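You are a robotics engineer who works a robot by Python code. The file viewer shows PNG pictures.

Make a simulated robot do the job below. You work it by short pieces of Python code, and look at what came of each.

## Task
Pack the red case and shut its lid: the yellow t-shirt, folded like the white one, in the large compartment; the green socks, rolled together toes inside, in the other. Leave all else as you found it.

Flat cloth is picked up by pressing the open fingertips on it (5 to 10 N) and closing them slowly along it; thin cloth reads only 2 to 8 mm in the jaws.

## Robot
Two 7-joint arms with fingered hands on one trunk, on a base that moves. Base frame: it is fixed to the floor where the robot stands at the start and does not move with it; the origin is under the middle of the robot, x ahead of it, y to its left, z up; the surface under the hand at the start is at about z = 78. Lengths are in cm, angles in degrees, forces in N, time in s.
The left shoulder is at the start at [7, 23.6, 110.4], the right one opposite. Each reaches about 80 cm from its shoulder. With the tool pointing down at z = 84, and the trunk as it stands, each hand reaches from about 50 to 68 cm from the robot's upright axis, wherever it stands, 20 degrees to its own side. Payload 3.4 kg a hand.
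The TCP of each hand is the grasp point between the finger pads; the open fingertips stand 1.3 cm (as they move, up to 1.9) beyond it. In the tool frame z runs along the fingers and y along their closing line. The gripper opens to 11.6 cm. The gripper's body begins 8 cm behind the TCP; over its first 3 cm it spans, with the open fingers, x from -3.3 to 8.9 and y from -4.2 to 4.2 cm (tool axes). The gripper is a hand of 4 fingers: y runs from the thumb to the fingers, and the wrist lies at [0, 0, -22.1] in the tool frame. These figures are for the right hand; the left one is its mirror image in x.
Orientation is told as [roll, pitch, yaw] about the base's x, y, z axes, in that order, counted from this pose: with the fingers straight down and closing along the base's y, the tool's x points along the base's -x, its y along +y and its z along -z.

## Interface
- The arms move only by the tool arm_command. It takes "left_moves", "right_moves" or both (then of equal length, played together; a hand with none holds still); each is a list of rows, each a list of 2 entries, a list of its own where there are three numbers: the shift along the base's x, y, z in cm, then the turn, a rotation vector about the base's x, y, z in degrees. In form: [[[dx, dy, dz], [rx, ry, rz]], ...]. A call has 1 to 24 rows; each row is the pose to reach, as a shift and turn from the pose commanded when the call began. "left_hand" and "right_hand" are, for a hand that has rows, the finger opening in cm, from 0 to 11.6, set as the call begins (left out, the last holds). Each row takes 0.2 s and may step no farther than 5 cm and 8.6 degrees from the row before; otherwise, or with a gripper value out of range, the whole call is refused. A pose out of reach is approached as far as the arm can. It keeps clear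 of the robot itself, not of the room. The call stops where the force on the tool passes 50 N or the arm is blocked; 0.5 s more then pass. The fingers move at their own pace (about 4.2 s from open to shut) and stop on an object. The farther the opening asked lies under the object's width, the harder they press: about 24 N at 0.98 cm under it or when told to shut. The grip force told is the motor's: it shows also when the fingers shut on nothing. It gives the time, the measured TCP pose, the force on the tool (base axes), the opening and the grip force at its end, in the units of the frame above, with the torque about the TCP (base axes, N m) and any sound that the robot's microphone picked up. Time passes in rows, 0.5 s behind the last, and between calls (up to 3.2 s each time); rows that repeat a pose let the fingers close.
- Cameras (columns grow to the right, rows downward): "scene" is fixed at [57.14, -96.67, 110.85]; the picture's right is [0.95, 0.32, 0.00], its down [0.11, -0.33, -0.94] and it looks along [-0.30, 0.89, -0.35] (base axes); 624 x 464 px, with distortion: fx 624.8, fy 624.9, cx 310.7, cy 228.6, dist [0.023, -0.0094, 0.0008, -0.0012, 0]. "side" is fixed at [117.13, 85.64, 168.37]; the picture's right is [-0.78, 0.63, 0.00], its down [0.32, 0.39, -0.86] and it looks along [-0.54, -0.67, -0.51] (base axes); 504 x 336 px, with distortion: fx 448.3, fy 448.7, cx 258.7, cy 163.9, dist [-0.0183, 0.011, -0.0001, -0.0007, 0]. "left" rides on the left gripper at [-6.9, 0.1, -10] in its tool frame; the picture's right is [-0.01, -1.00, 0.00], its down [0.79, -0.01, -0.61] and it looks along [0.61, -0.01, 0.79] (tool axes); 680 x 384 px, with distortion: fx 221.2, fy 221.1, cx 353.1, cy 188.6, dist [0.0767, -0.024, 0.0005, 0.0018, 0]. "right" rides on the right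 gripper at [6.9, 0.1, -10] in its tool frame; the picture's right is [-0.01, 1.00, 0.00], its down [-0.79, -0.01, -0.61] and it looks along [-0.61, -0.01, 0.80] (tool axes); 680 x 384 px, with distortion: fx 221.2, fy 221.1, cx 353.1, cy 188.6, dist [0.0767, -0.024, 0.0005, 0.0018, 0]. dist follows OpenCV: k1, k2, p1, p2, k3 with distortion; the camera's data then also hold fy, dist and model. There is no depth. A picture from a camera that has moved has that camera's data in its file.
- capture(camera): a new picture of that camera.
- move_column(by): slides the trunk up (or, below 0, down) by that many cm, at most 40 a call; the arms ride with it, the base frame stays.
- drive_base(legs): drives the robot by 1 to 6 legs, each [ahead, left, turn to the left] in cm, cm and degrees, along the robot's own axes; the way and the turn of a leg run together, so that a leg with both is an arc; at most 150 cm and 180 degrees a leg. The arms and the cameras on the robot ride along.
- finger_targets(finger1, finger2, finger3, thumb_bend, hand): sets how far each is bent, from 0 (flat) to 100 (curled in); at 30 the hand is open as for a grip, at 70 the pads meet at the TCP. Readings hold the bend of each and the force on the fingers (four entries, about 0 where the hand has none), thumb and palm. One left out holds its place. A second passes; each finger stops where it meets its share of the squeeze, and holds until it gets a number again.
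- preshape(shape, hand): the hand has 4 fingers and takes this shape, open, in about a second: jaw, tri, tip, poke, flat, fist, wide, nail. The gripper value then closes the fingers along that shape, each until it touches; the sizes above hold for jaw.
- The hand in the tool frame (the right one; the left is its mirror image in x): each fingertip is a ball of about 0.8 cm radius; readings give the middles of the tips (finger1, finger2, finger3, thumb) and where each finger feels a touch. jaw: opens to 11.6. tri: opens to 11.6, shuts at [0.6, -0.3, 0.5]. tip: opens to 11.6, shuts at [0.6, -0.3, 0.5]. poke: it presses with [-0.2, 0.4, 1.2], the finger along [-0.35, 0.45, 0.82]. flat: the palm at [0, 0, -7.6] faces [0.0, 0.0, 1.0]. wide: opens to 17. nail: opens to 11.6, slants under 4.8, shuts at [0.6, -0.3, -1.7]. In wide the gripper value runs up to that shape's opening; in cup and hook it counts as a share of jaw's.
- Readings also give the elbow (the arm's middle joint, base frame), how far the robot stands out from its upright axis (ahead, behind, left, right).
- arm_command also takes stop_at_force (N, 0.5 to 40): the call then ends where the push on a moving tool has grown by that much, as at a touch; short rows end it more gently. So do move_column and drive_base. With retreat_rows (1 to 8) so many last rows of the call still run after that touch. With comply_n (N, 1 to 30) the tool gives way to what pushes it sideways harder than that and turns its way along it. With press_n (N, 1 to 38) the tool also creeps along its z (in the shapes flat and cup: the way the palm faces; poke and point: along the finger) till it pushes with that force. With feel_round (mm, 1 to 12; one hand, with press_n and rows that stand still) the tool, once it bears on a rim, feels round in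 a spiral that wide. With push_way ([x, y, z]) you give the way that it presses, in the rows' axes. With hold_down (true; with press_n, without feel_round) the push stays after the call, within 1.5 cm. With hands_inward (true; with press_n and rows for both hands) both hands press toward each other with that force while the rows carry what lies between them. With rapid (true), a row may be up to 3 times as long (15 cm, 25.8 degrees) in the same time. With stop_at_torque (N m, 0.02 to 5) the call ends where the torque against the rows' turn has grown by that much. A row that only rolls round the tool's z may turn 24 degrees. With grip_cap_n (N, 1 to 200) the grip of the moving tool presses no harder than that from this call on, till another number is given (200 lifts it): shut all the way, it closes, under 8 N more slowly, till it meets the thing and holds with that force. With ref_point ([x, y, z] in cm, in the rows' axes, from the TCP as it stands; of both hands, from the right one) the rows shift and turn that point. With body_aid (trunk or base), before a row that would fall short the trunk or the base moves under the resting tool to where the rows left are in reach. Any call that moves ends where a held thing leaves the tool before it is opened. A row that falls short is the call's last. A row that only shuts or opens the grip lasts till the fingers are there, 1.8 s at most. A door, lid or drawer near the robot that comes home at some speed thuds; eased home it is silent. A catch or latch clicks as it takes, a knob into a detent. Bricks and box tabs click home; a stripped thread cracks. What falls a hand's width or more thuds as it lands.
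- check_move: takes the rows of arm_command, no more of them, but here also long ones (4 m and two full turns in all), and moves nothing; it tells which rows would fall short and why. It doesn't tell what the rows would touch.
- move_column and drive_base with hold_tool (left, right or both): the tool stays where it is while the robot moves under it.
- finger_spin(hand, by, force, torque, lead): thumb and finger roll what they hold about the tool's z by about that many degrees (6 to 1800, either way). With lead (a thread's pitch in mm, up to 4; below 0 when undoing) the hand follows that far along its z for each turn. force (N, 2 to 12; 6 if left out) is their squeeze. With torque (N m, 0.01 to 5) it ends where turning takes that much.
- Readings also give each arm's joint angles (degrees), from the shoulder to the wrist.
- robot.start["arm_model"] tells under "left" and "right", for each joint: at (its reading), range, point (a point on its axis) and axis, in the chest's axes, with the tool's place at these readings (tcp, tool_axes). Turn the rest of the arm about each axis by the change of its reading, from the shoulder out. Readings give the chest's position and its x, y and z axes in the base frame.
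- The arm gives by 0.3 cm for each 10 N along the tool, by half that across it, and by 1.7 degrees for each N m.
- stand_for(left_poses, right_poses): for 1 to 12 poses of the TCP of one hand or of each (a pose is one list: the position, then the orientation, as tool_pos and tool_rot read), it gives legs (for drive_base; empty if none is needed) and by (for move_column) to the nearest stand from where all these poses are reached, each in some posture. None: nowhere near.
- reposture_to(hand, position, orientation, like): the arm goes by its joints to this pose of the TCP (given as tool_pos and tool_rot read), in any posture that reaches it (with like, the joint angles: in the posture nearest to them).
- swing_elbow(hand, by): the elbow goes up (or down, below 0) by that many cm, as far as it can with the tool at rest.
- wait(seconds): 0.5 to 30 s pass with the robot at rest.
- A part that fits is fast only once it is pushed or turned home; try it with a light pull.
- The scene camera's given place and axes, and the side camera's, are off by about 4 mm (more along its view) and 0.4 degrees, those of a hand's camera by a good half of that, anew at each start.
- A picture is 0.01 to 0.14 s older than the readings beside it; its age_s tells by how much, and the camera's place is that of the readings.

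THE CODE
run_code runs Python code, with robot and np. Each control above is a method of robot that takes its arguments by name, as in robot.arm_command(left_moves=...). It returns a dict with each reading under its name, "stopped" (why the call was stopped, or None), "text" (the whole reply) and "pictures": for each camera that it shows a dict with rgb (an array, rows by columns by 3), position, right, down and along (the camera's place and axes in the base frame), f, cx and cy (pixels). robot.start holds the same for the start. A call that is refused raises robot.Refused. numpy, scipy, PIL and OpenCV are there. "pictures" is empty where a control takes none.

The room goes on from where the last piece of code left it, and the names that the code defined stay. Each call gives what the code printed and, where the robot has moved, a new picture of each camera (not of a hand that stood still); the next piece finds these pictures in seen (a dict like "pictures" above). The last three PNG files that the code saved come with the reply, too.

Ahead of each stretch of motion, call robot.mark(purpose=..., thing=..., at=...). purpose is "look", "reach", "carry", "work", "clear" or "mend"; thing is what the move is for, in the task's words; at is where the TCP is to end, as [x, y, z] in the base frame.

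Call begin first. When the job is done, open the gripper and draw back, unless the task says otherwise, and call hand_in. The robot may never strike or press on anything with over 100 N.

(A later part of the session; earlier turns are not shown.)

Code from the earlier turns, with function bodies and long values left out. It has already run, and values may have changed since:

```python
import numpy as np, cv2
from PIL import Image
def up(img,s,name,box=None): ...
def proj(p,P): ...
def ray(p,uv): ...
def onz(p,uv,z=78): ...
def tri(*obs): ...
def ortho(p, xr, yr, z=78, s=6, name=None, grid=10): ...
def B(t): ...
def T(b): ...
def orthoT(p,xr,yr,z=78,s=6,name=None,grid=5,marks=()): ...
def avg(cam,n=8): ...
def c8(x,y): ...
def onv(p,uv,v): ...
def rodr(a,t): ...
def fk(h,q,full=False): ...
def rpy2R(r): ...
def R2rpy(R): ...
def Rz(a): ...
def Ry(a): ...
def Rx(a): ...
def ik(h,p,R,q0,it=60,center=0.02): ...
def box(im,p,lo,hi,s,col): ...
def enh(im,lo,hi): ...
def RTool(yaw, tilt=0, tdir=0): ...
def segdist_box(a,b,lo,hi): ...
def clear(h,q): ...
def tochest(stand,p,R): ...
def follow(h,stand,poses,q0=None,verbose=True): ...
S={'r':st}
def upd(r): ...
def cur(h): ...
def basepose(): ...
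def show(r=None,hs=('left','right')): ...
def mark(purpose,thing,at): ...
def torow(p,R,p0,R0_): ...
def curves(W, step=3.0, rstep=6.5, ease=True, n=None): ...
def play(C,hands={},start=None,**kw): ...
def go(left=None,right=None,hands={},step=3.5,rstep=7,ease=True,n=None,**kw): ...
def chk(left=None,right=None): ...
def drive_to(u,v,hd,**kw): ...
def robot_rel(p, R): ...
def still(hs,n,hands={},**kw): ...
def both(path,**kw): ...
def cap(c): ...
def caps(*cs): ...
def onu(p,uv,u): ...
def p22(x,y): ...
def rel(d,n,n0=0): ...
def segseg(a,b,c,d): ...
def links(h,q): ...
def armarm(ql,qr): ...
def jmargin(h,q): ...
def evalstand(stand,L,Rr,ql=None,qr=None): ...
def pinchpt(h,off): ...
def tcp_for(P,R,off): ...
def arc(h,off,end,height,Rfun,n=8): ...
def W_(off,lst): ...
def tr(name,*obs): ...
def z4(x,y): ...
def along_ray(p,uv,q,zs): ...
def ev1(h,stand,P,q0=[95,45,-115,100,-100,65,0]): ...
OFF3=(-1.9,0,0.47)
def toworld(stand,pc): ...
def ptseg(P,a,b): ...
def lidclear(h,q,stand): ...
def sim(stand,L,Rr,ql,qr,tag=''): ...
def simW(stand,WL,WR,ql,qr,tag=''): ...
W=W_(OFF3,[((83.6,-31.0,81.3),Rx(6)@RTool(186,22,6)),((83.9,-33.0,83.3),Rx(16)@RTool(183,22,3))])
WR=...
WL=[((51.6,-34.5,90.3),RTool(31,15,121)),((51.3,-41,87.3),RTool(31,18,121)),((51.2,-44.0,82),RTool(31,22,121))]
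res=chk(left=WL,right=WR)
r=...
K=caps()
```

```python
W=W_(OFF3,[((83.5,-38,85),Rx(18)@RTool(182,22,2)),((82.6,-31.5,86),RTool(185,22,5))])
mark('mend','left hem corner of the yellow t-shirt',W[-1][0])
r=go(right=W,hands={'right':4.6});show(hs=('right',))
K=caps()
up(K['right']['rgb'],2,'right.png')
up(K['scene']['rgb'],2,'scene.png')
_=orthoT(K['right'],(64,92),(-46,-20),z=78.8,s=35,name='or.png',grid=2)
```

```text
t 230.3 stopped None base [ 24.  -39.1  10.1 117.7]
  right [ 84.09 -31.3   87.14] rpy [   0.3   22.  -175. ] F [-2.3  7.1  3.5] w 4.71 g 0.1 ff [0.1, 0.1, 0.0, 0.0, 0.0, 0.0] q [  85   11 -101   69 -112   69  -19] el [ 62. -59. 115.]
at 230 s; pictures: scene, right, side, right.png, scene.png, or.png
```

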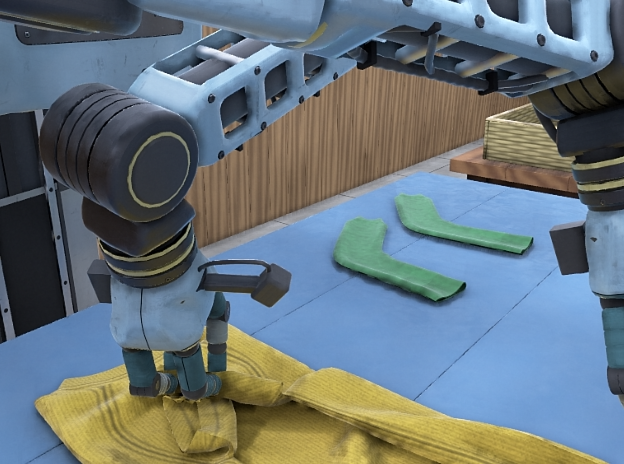

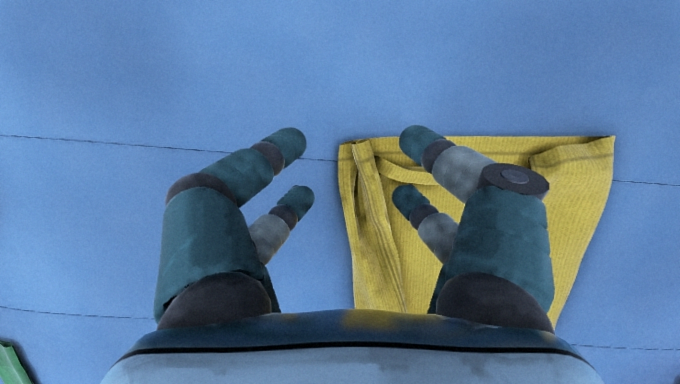

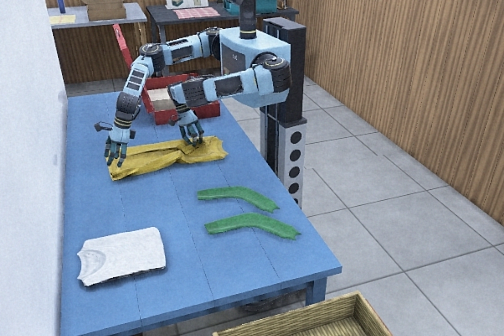

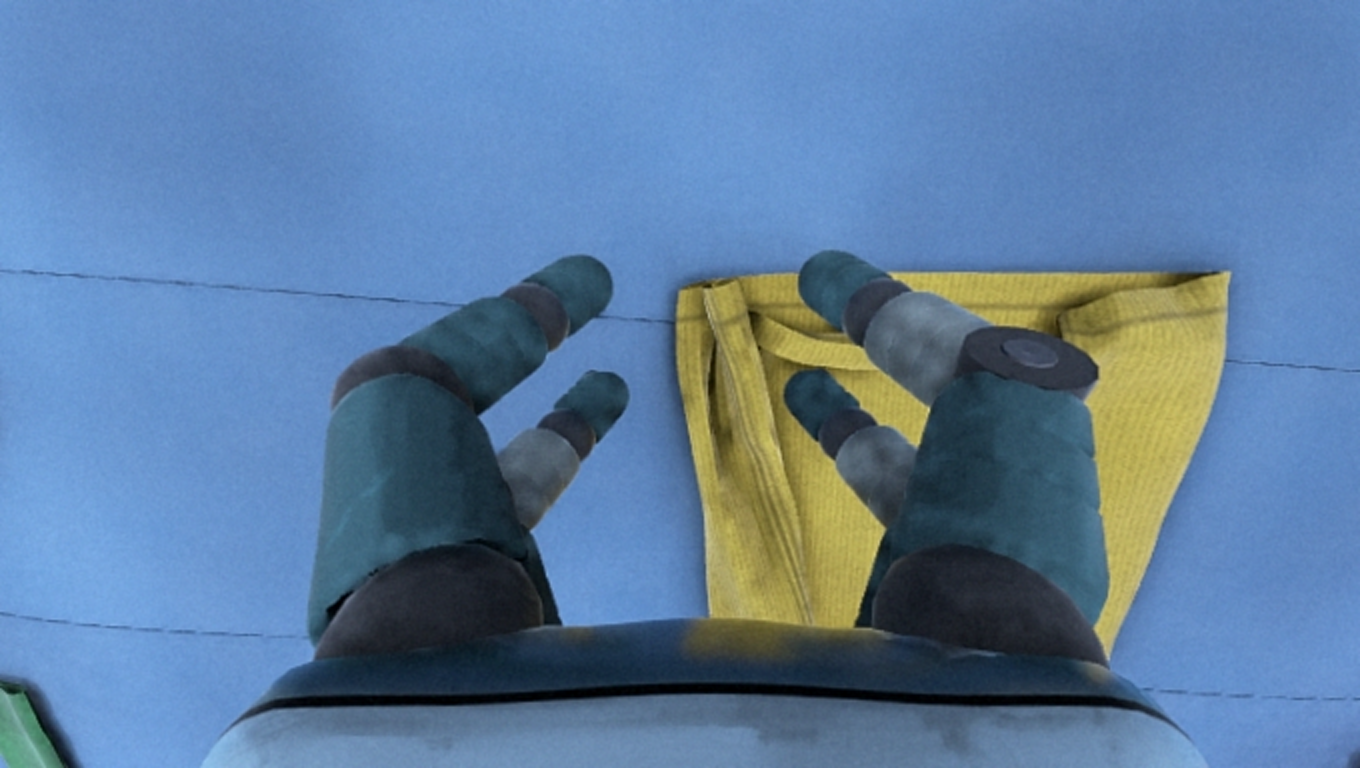

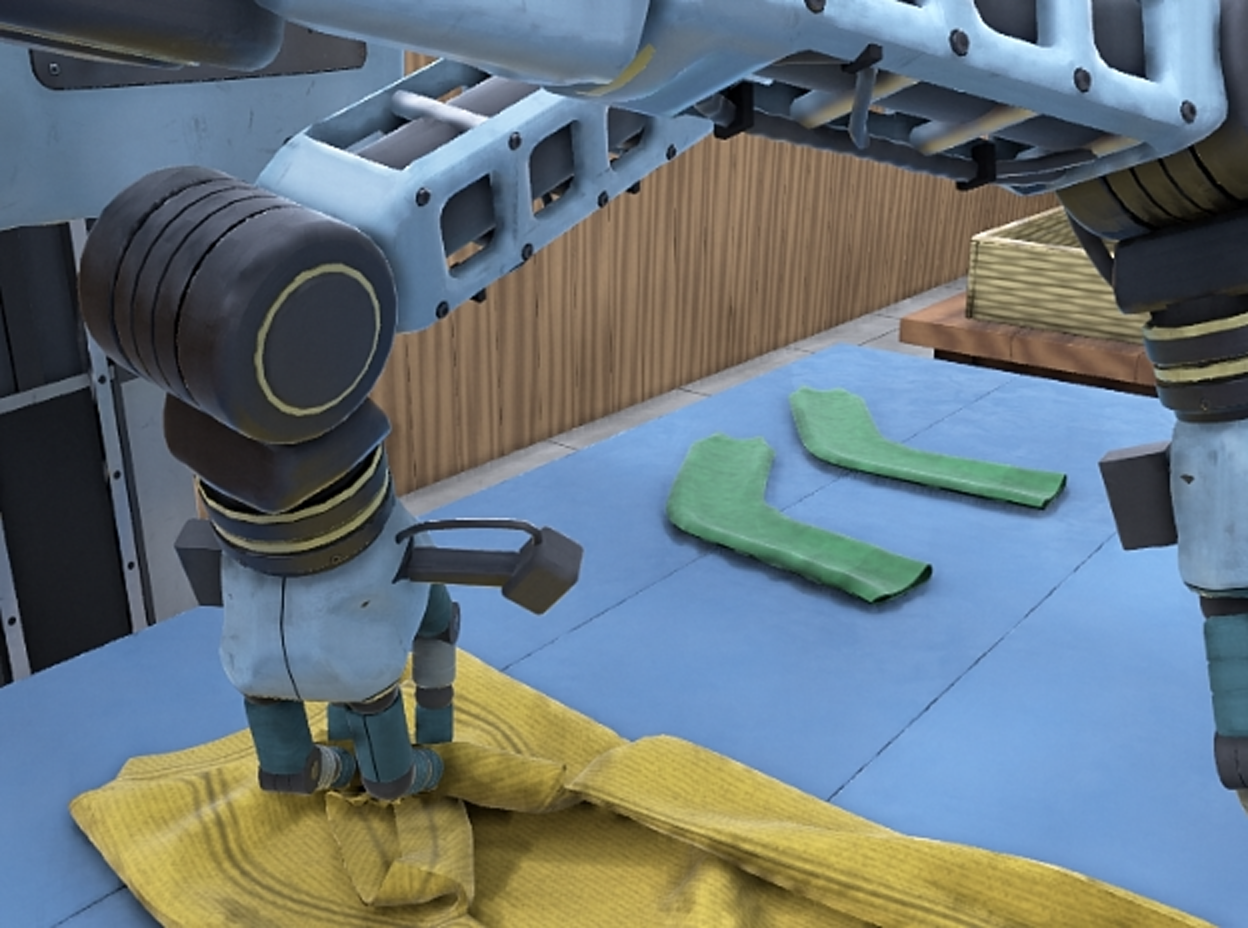

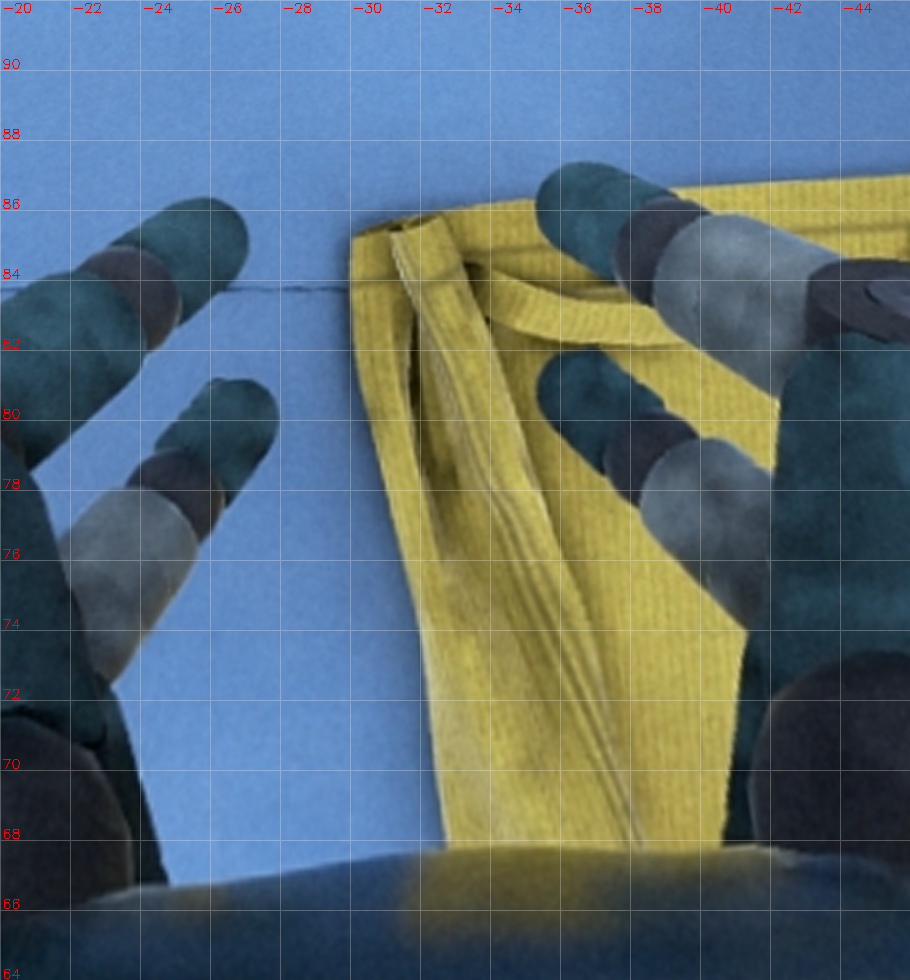

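```python
up(K['right']['rgb'],7,'right.png',(310,120,450,315))
up(K['side']['rgb'],16,'side.png',(100,145,195,190))
print(T(K['right']['position']))
```

```text
[ 86.76977458 -31.15833628  99.        ]
at 230 s; pictures: right.png, side.png
```

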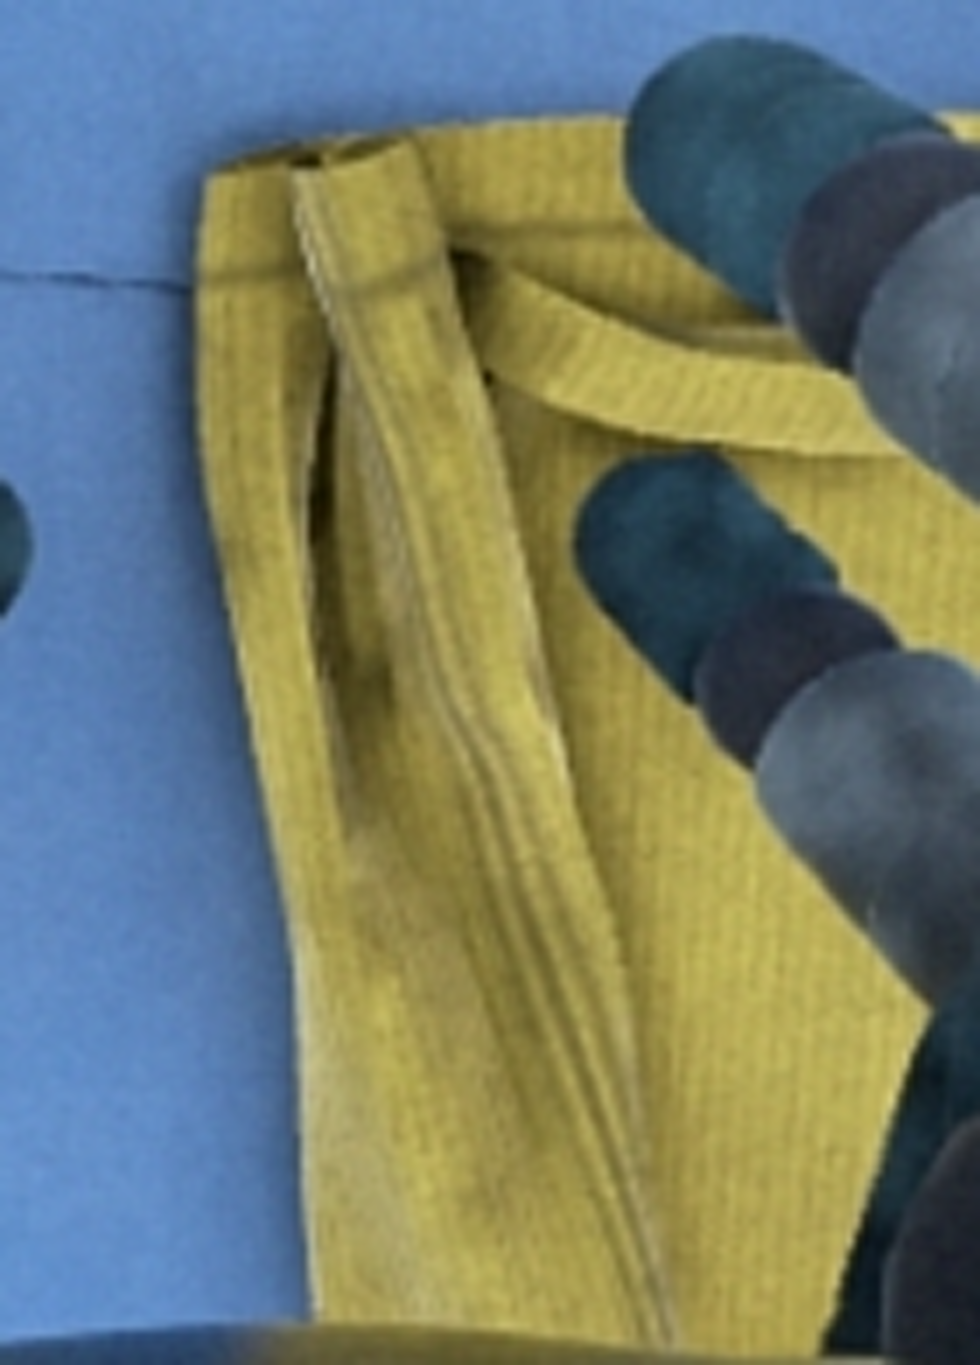

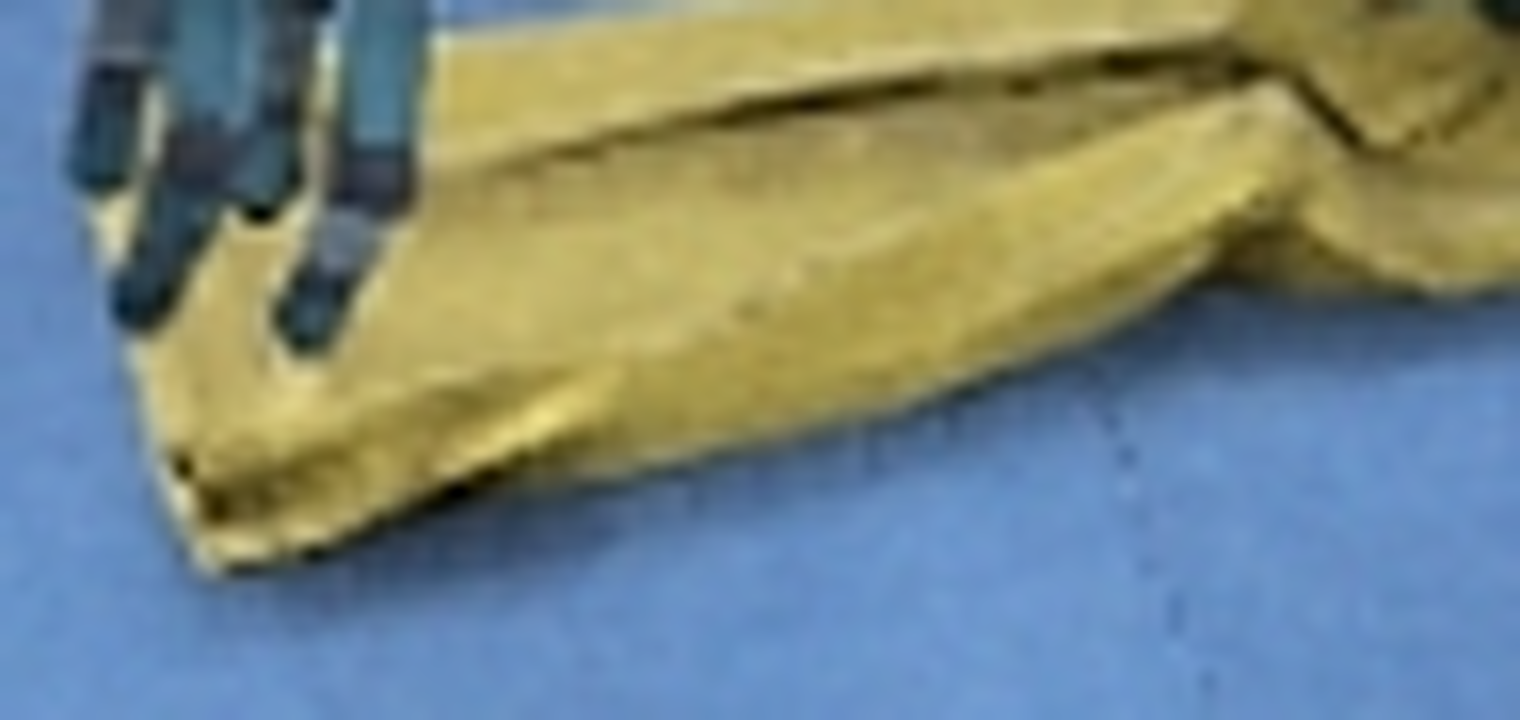

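```python
tr('roll corner',(K['right'],(339.3,145.4)),(K['side'],(113.0,179.5)))
tr('seam corner',(K['right'],(352.6,144.3)),(K['side'],(111.5,175.0)))
for z in (79,80,81,82):
    print(z,[T(onz(K['right'],uv,z)).round(1) if np.ndim(onz(K['right'],uv,z))==1 else T(onz(K['right'],uv,z)[0]).round(1) for uv in [(352.6,144.3),(357,163),(367,190),(378,222),(405,310)]])
# seam ridge as seen by side camera
for uv in [(100+215/16,145+478/16),(100+330/16,145+440/16),(100+470/16,145+375/16)]:
    print([onv(K['side'],uv,v).round(1) for v in (-31.5,-32.5,-34)])
```

```text
roll corner [ 85.5 -30.1  79.7] [0.3, 0.3]
seam corner [ 85.8 -31.2  81. ] [0.29, 0.29]
79 [array([ 85.3, -31.3,  79. ]), array([ 83.7, -31.8,  79. ]), array([ 81.2, -32.9,  79. ]), array([ 78.1, -34.3,  79. ]), array([ 68.2, -38.2,  79. ])]
80 [array([ 85.4, -31.3,  80. ]), array([ 83.9, -31.8,  80. ]), array([ 81.5, -32.8,  80. ]), array([ 78.5, -34.1,  80. ]), array([ 69.1, -37.8,  80. ])]
81 [array([ 85.5, -31.3,  81. ]), array([ 84. , -31.7,  81. ]), array([ 81.8, -32.8,  81. ]), array([ 79., -34.,  81.]), array([ 70.1, -37.5,  81. ])]
82 [array([ 85.5, -31.2,  82. ]), array([ 84.2, -31.7,  82. ]), array([ 82.1, -32.7,  82. ]), array([ 79.4, -33.8,  82. ]), array([ 71. , -37.1,  82. ])]
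[array([ 85.4, -31.5,  80.7]), array([ 85.4, -32.5,  80.1]), array([ 85.4, -34. ,  79.3])]
[array([ 82.7, -31.5,  81.2]), array([ 82.7, -32.5,  80.6]), array([ 82.7, -34. ,  79.8])]
[array([ 79.4, -31.5,  82.3]), array([ 79.3, -32.5,  81.7]), array([ 79.3, -34. ,  80.9])]
at 230 s; pictures: none, as the robot has not moved
```

```python
OFFC=(0,0,0.47)
Rp=RTool(202,8,22)
P=np.array([82.4,-32.75,79.7])
W=W_(OFFC,[(P+[0,0,3.2],Rp),(P,Rp)])
res=chk(right=W)
if 'every row' in res['text']:
    mark('reach','left side seam of the yellow t-shirt',W[-1][0])
    r=go(right=W,hands={'right':2.5},step=1.6,n=7);show(hs=('right',))
K=caps('right','side')
up(K['right']['rgb'],4,'right.png',(220,90,520,320))
```

```text
every row is in reach
right fingertips at the last pose, as now bent (base frame): [[68.7, -61.6, 79.9], [64.9, -61.7, 79.4], [64.7, -55.4, 79.4], [68.3, -55.3, 79.9]]
t 232.2 stopped None base [ 24.  -39.1  10.1 117.7]
  right [ 82.38 -32.78  80.13] rpy [  -0.2    7.9 -158. ] F [-2.9  7.   3.4] w 2.54 g 0.1 ff [0.1, 0.0, 0.0, 0.1, 0.0, 0.0] q [  77    8  -99   54 -100   67  -52] el [ 62. -57. 111.]
at 232 s; pictures: scene, right, side, right.png
```

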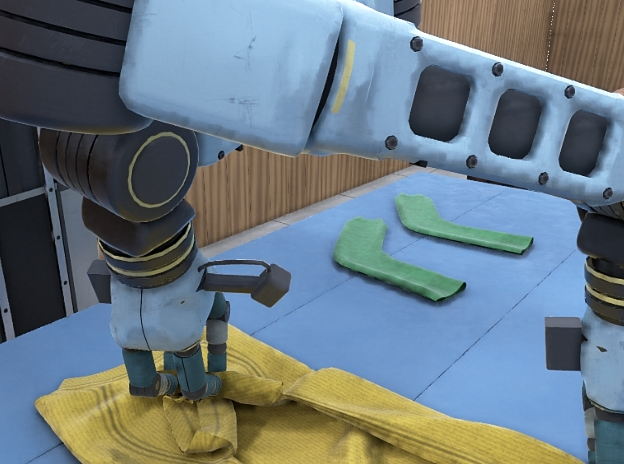

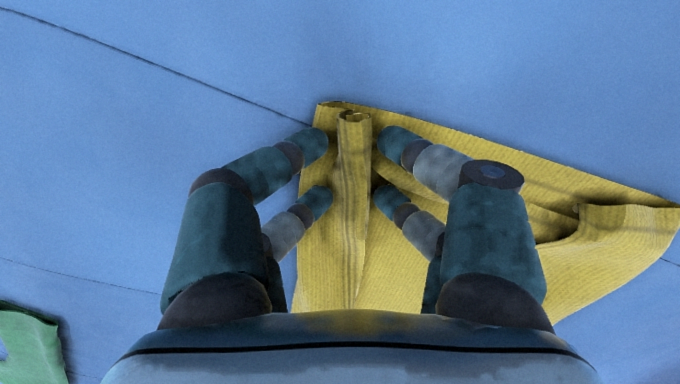

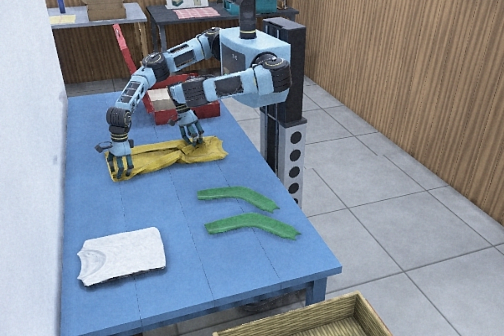

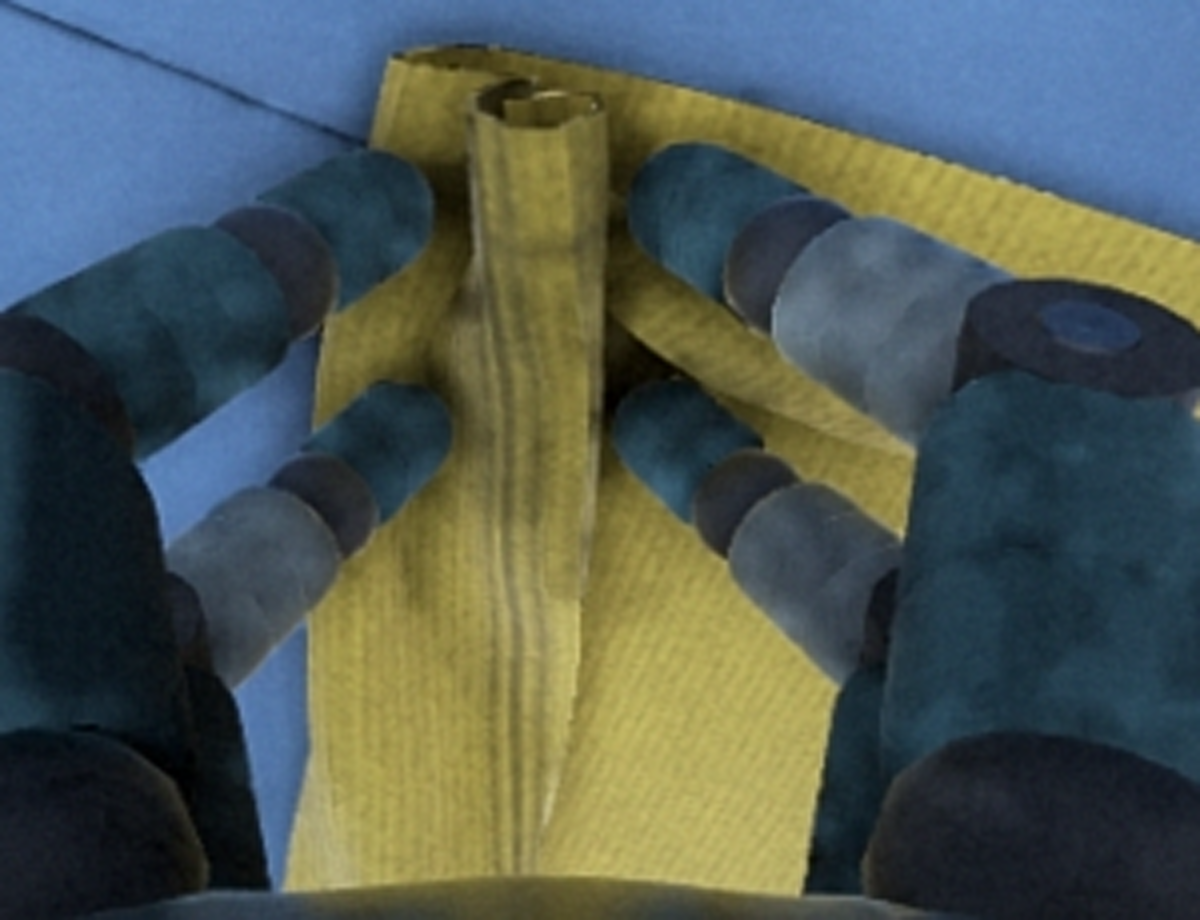

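```python
r=upd(robot.arm_command(right_moves=rel((0,0,-0.2),2)+[rel((0,0,-0.2),2)[-1]]*4,right_hand=0.0));show(hs=('right',))
W=W_(OFFC,[((82.4,-32.6,82.2),Rx(3)@RTool(196,9,16)),((82.5,-34.2,85.0),Rx(10)@RTool(190,10,10))])
mark('work','left side of the yellow t-shirt',W[-1][0])
r=go(right=W,step=1.5);show(hs=('right',))
K=caps()
up(K['right']['rgb'],2,'right.png')
up(K['side']['rgb'],9,'side.png',(90,115,240,200))
```

```text
t 234.0 stopped None base [ 24.  -39.1  10.1 117.7]
  right [ 82.36 -32.81  80.  ] rpy [  -0.2    7.9 -158. ] F [-2.3  7.3  5.9] w 0.0 g 23.8 ff [0.0, 0.0, 0.0, 0.1, 0.0, 0.0] q [  76    8  -99   54 -100   67  -52] el [ 62. -57. 111.]
t 235.7 stopped None base [ 24.  -39.1  10.1 117.7]
  right [ 82.43 -34.3   85.4 ] rpy [  -9.9   11.8 -171.7] F [-2.2  7.7  2.6] w 0.0 g 24.0 ff [0.0, 0.0, 0.0, 0.1, 0.0, 0.0] q [  80   22  -95   73 -100   64  -35] el [ 62. -64. 113.]
at 236 s; pictures: scene, right, side, right.png, side.png
```

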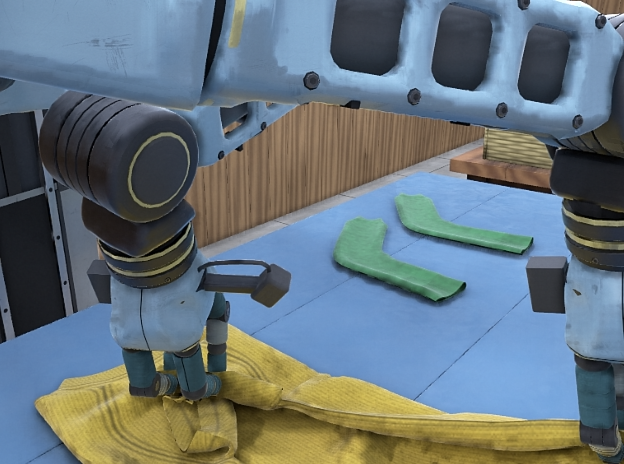

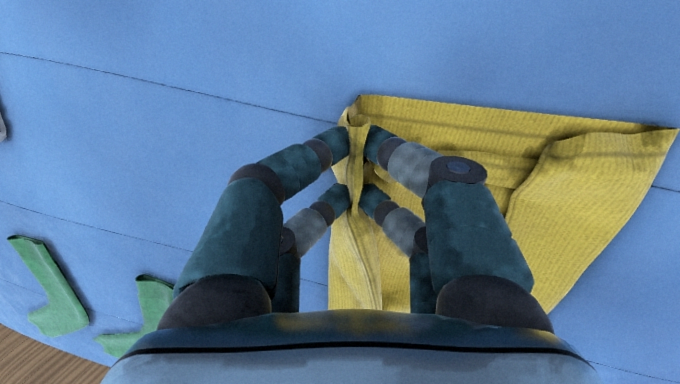

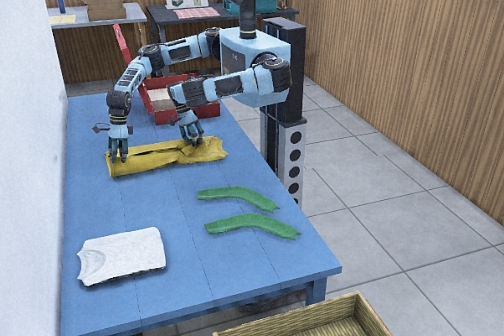

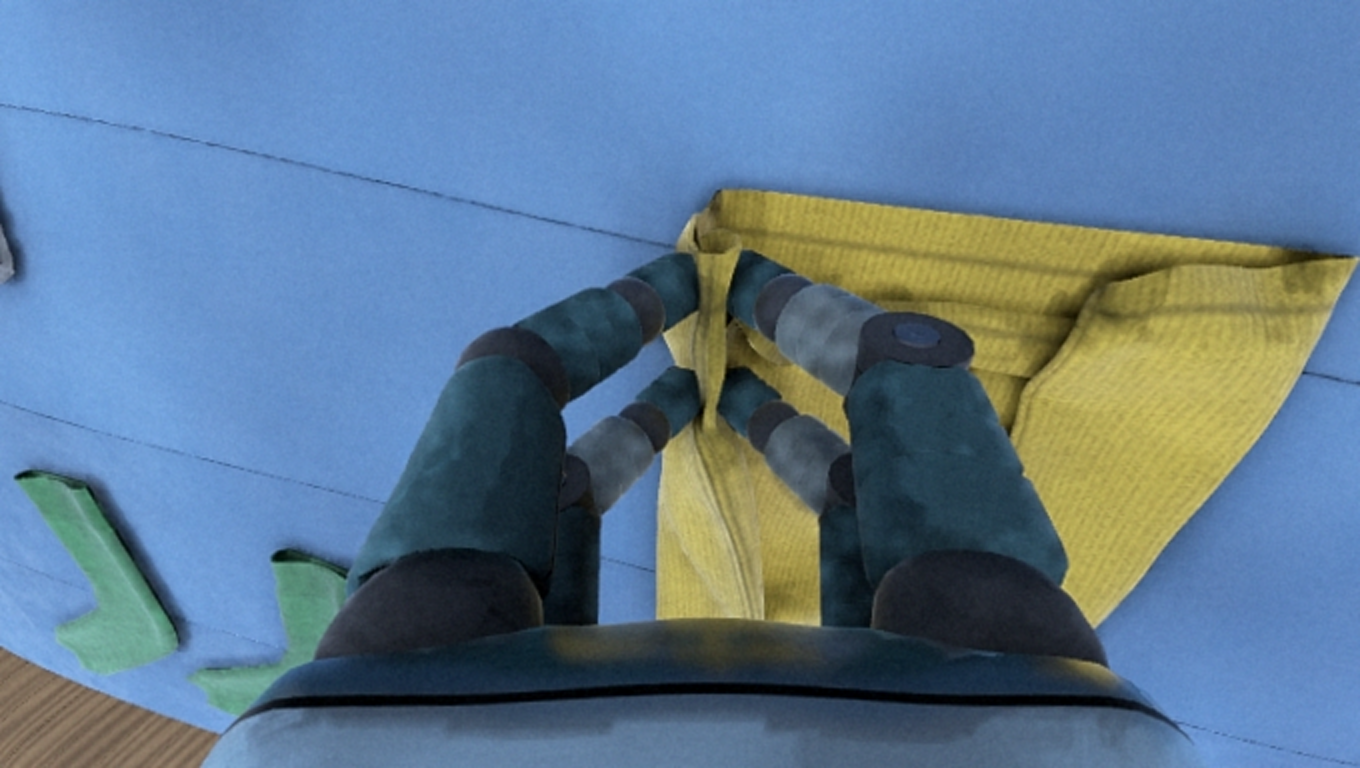

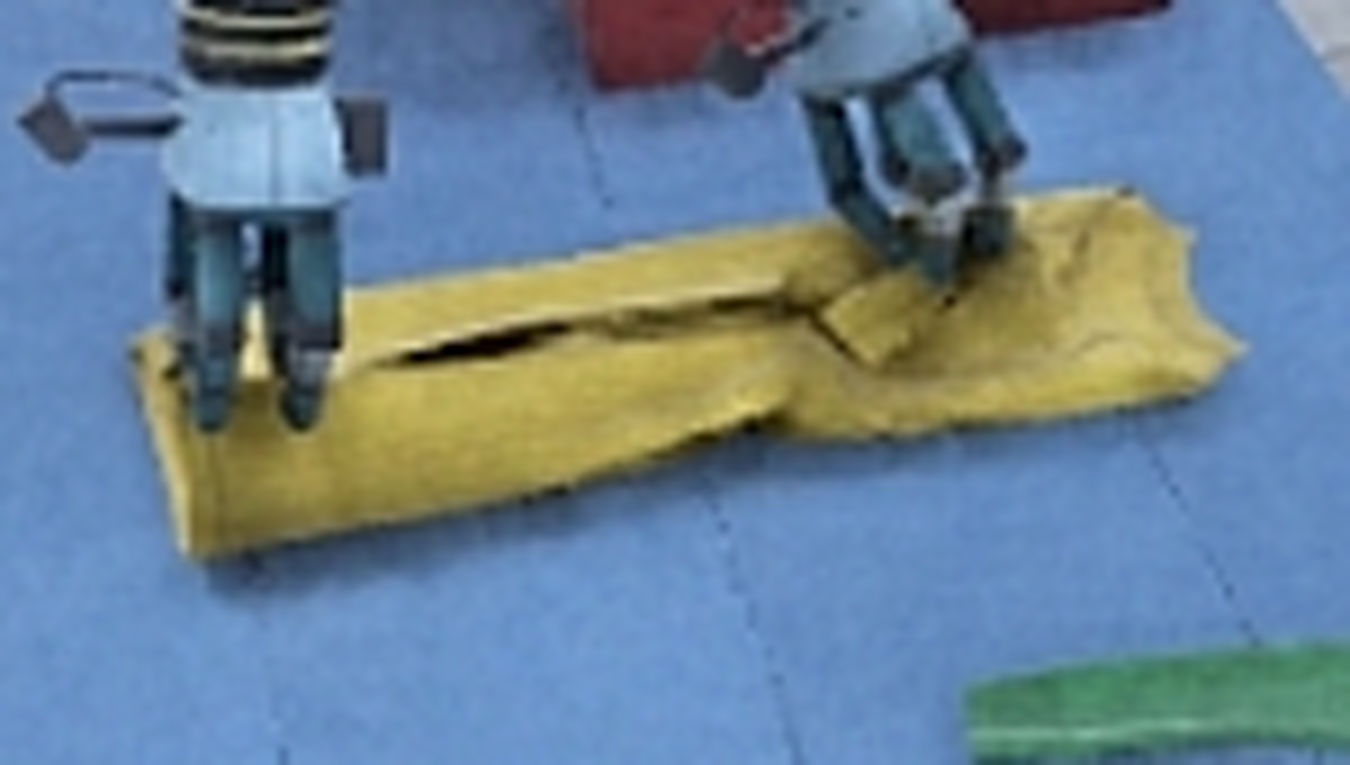

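```python
WR=W_(OFFC,[((82.6,-37.6,84.3),Rx(22)@RTool(186,10,6)),((82.7,-40.2,82.4),Rx(33)@RTool(183,10,3)),((82.7,-41.0,80.6),Rx(40)@RTool(182,10,2))])
r=S['r'];simW(basepose(),[cur('left')]*4,[cur('right')]+WR,np.array(r['left_joint angles']),np.array(r['right_joint angles']))
res=chk(right=WR)
if 'every row' in res['text']:
    mark('work','left side of the yellow t-shirt',WR[-1][0])
    r=go(right=WR,step=1.6);show()
K=caps()
up(K['right']['rgb'],2,'right.png')
up(K['side']['rgb'],9,'side.png',(90,115,240,200))
_=orthoT(K['side'],(35,92),(-62,-24),z=79,s=16,name='or.png',grid=2)
```

```text
err 0.2 0.0 chest 9.9 19.2 armarm 4.3 lid 3.5 22.2 q [  73  -18 -104   77  -94   97   29] [ 54  42 -73  78 -84  43 -60]
every row is in reach
right fingertips at the last pose, as now bent (base frame): [[65.7, -67.7, 80.2], [62.3, -66.2, 79.6], [62.7, -64.9, 80.7], [66.0, -66.6, 81.1]]
t 241.4 stopped None base [ 24.  -39.1  10.1 117.7]
  left [ 51.25 -43.85  81.97] rpy [21.7  0.1 31. ] F [ 0.6 -1.6 -0.1] w 0.0 g 24.2 ff [0.0, 0.0, 0.0, 0.0, 0.0, 0.0] q [  80  -20 -110   78  -85   91   30] el [ 53. -22. 112.]
  right [ 82.63 -41.27  80.93] rpy [-40.4   8.8 174.8] F [-1.9  6.8  1.8] w 0.0 g 24.6 ff [0.1, 0.1, 0.1, 0.0, 0.0, 0.1] q [ 60  44 -83  80 -80  39 -58] el [ 57. -74. 107.]
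at 242 s; pictures: scene, right, side, right.png, side.png, or.png
```

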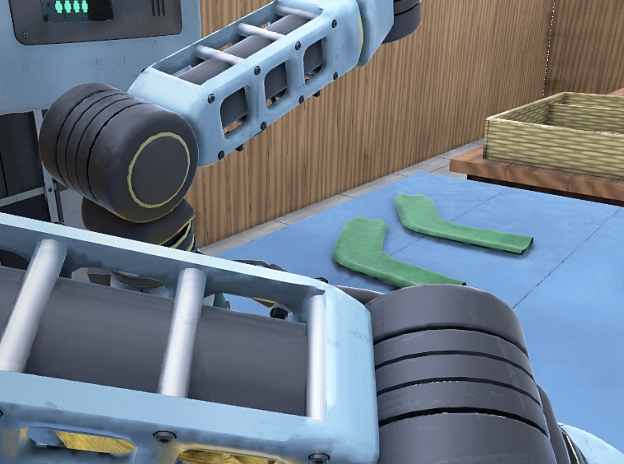

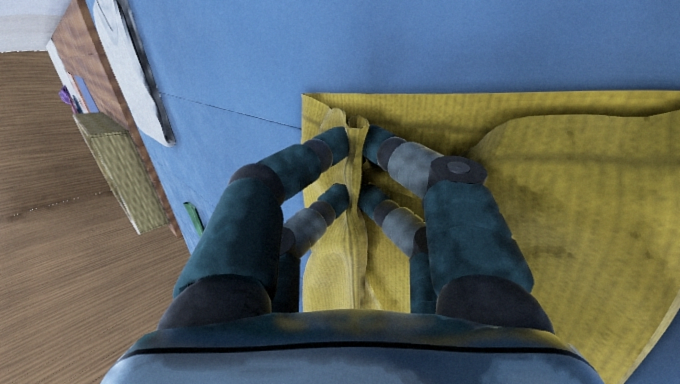

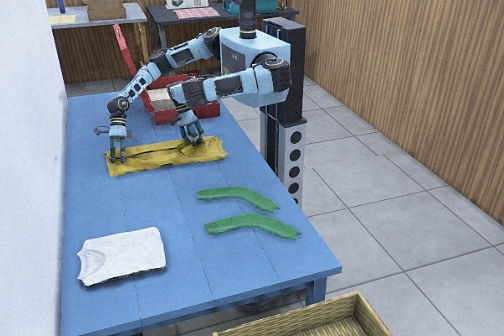

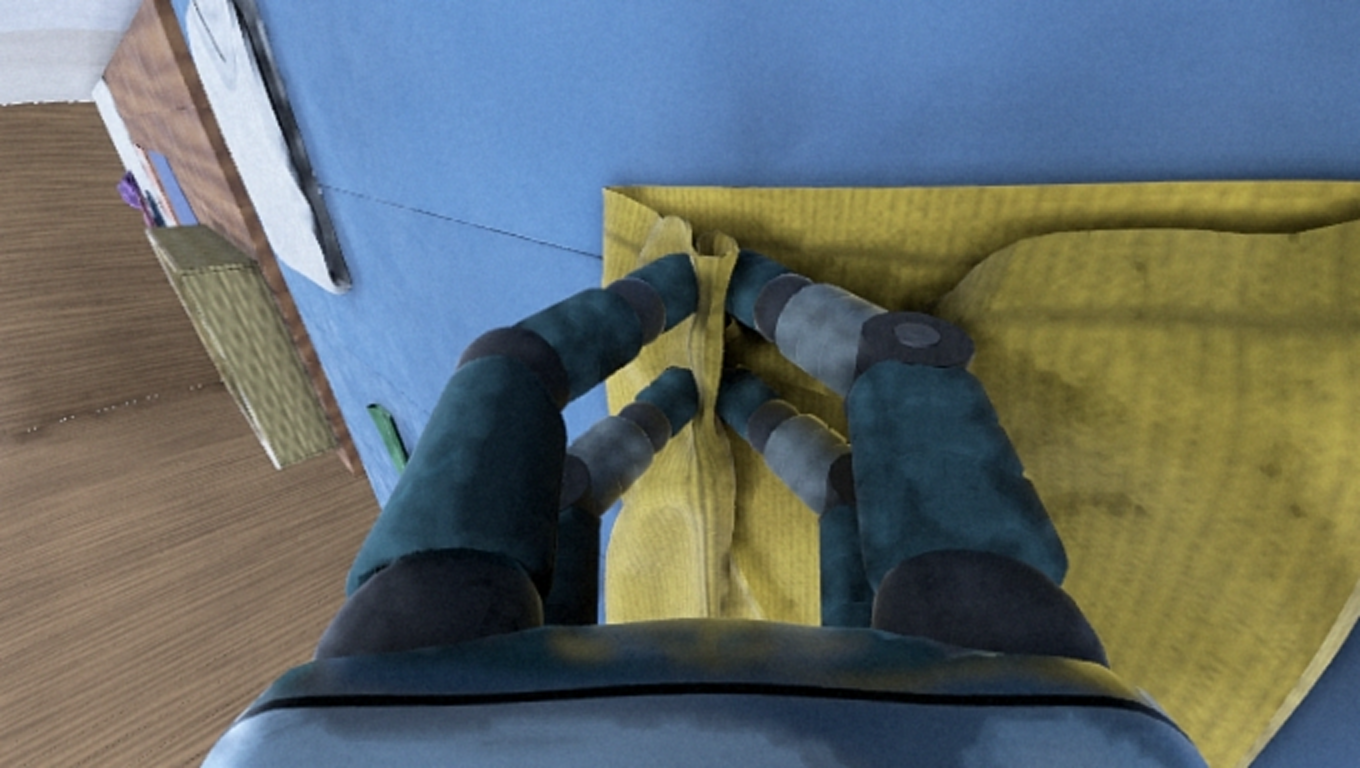

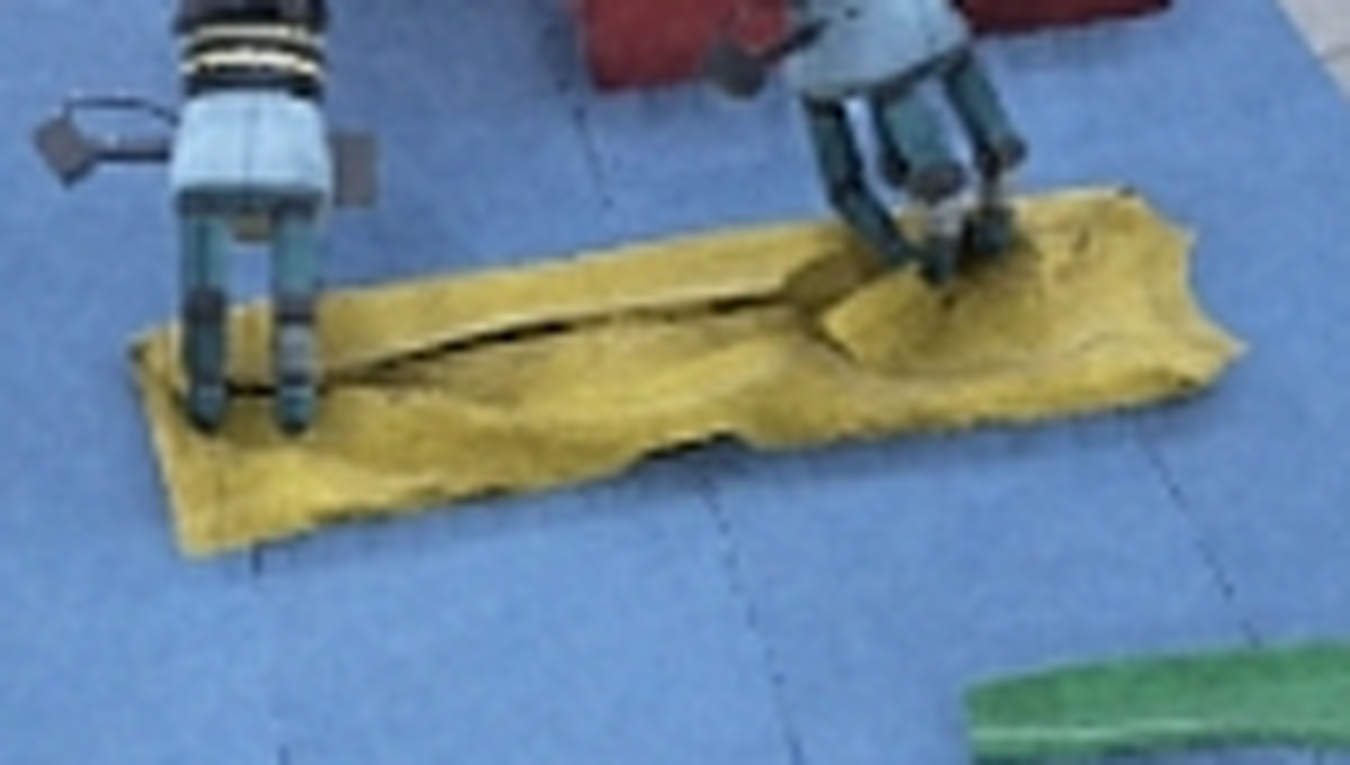

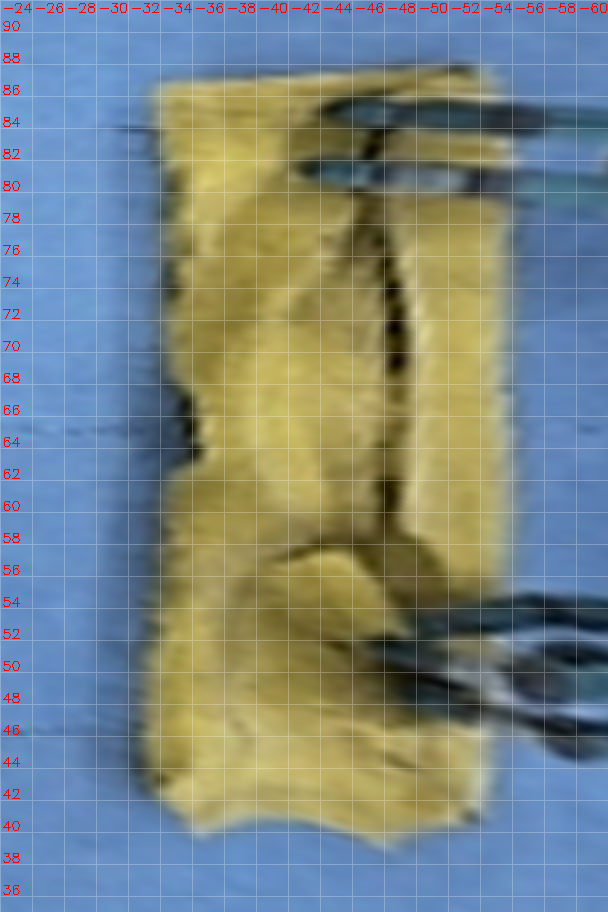

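```python
r=S['r'];ql0=np.array(r['left_joint angles']);qr0=np.array(r['right_joint angles']);st0=basepose()
pr,Rr0=cur('right');pl,Rl0=cur('left')
pr1=pr+[0,-1.7,-0.15]
zr=Rr0[:,2]
WR=[(pr1,Rr0),(pr1-2.5*zr+[0,0,1],Rx(32)@RTool(180,10,0)),((82,-49,88),Rx(10)@RTool(140,8,0)),((80,-52,91),RTool(95,3,0))]
WL=[(pl,Rl0),(pl+[0,1,3.5],RTool(31,18,121)),((58,-38,90),RTool(55,6,121)),((71,-34.5,91),RTool(85,3,0))]
a,b=simW(st0,WL,WR,ql0,qr0,'release')
stF=(24.5,-44,0,117.7)
for s in np.linspace(0,1,4)[1:]:
    st=tuple(np.array(st0)*(1-s)+np.array(stF)*s)
    a,b=sim(st,[(np.array(WL[-1][0],float),WL[-1][1])],[(np.array(WR[-1][0],float),WR[-1][1])],a,b,'drive')
for zs in (117.7,114,111,108):
    st=(24.5,-44,0,zs)
    a2,b2=simW(st,[WL[-1],((82.3,-37.3,79.6),RTool(90))],[WR[-1],((83,-51.2,79.6),RTool(90))],a,b,'pinch %d'%zs)
    simW(st,[((82.3,-37.3,79.6),RTool(90)),((78,-37.3,90),RTool(90)),((68,-37.3,97),RTool(90,10,0))],[((83,-51.2,79.6),RTool(90)),((78,-51.2,90),RTool(90)),((68,-51.2,97),RTool(90,10,0))],a2,b2,'   lift')
```

```text
release err 0.1 0.0 chest 9.2 22.3 armarm 8.7 lid 2.7 23.0 q [ 91   7 -99  81 -90  80  58] [ 88  46 -96  90 -94  81  49]
drive err 0.0 0.0 chest 18.2 22.1 armarm 8.7 lid 4.6 35.3 q [ 91  16 -99  88 -91  80  61] [ 89  37 -96  85 -93  81  49]
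drive err 0.0 0.0 chest 19.1 20.6 armarm 8.7 lid 4.8 35.3 q [ 91  24 -99  95 -93  80  62] [ 89  29 -97  79 -92  81  49]
drive err 0.0 0.0 chest 19.7 19.0 armarm 8.7 lid 5.3 35.3 q [ 91  33 -99 101 -94  81  64] [ 89  20 -97  72 -91  81  48]
pinch 117 err 0.0 0.0 chest 15.4 15.1 armarm 2.9 lid 5.2 33.8 q [ 74   4 -93  42 -98  75  39] [ 74   4 -93  39 -97  75  37]
   lift err 0.0 0.0 chest 15.9 15.7 armarm 2.9 lid 5.5 32.5 q [ 101   32 -100  113  -92   81   81] [ 101   34 -100  114  -93   81   80]
pinch 114 err 0.0 0.0 chest 16.4 16.2 armarm 2.9 lid 5.0 33.8 q [ 78   7 -95  48 -95  78  42] [ 78   7 -94  46 -95  78  40]
   lift err 0.0 0.0 chest 16.6 16.6 armarm 2.9 lid 5.2 32.5 q [ 108   32 -100  112  -86   82   79] [ 108   33 -100  113  -86   82   79]
pinch 111 err 0.0 0.0 chest 17.0 16.8 armarm 2.9 lid 4.8 33.8 q [ 82   9 -96  52 -92  80  44] [ 82   9 -95  50 -92  80  41]
   lift err 0.0 0.0 chest 16.2 16.2 armarm 2.9 lid 5.1 32.5 q [ 113   31 -100  110  -80   83   78] [ 113   33 -100  112  -81   83   77]
pinch 108 err 0.0 0.0 chest 17.3 17.2 armarm 2.9 lid 4.7 33.8 q [ 86  10 -97  54 -89  82  44] [ 86  10 -97  52 -88  82  42]
   lift err 0.0 0.0 chest 15.8 15.8 armarm 2.9 lid 5.0 32.5 q [ 118   31 -101  109  -75   84   76] [ 118   32 -101  110  -76   84   75]
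at 242 s; pictures: none, as the robot has not moved
```

```python
mark('work','left side of the yellow t-shirt',pr1)
r=go(right=[WR[0]],n=3)
mark('clear','yellow t-shirt',WR[-1][0])
C=curves({'left':[(np.array(p,float),R) for p,R in WL],'right':[(np.array(p,float),R) for p,R in WR]},3.0,7)
for h,w in (('left',WL),('right',WR)): C[h]=[(np.array(w[0][0],float),w[0][1])]*2+C[h]
print(len(C['left']))
r=play(C,hands={'left':4.6,'right':4.6});show()
if not r['stopped']:
    mark('reach','hem of the yellow t-shirt',(80,-52,91))
    r=drive_to(24.5,-44,0,hold_tool='both');show()
K=caps()
up(K['side']['rgb'],9,'side.png',(90,115,240,200))
a=orthoT(K['left'],(36,92),(-62,-26),z=79.3,s=16,grid=2);b=orthoT(K['right'],(36,92),(-62,-26),z=79.3,s=16,grid=2)
Image.fromarray(np.hstack([a,b])).save('or.png')
```

```text
18
t 246.7 stopped None base [ 24.  -39.1  10.1 117.8]
  left [ 71.   -34.56  91.01] rpy [-2.5 -0.4 84.9] F [ 0.2 -0.6  0.5] w 4.65 g 0.0 ff [0.0, 0.0, 0.1, 0.0, 0.1, 0.1] q [ 91   8 -99  82 -90  80  59] el [ 54.  -9. 118.]
  right [ 79.99 -51.95  91.  ] rpy [-2.9  0.3 95. ] F [-0.9  5.2  2. ] w 4.67 g 0.1 ff [0.0, 0.0, 0.0, 0.0, 0.1, 0.0] q [ 84  46 -90  91 -97  84  50] el [ 59. -75. 116.]
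t 248.9 stopped None base [ 24.6 -43.5  -0.2 117.8]
  left [ 71.01 -34.53  90.98] rpy [-2.9 -0.2 84.6] F [ 1.1 -1.4  0.3] w 4.65 g 0.0 ff [0.1, 0.0, 0.0, 0.0, 0.1, 0.0] q [  93   34 -101  103  -93   79   64] el [ 56.  -8. 118.]
  right [ 80.01 -52.    91.06] rpy [-2.7  0.2 95. ] F [-0.8  5.5  2.5] w 4.67 g 0.0 ff [0.0, 0.1, 0.0, 0.0, 0.0, 0.0] q [ 85  20 -90  74 -96  85  48] el [ 58. -74. 115.]
at 249 s; pictures: scene, right, left, side, side.png, or.png
```

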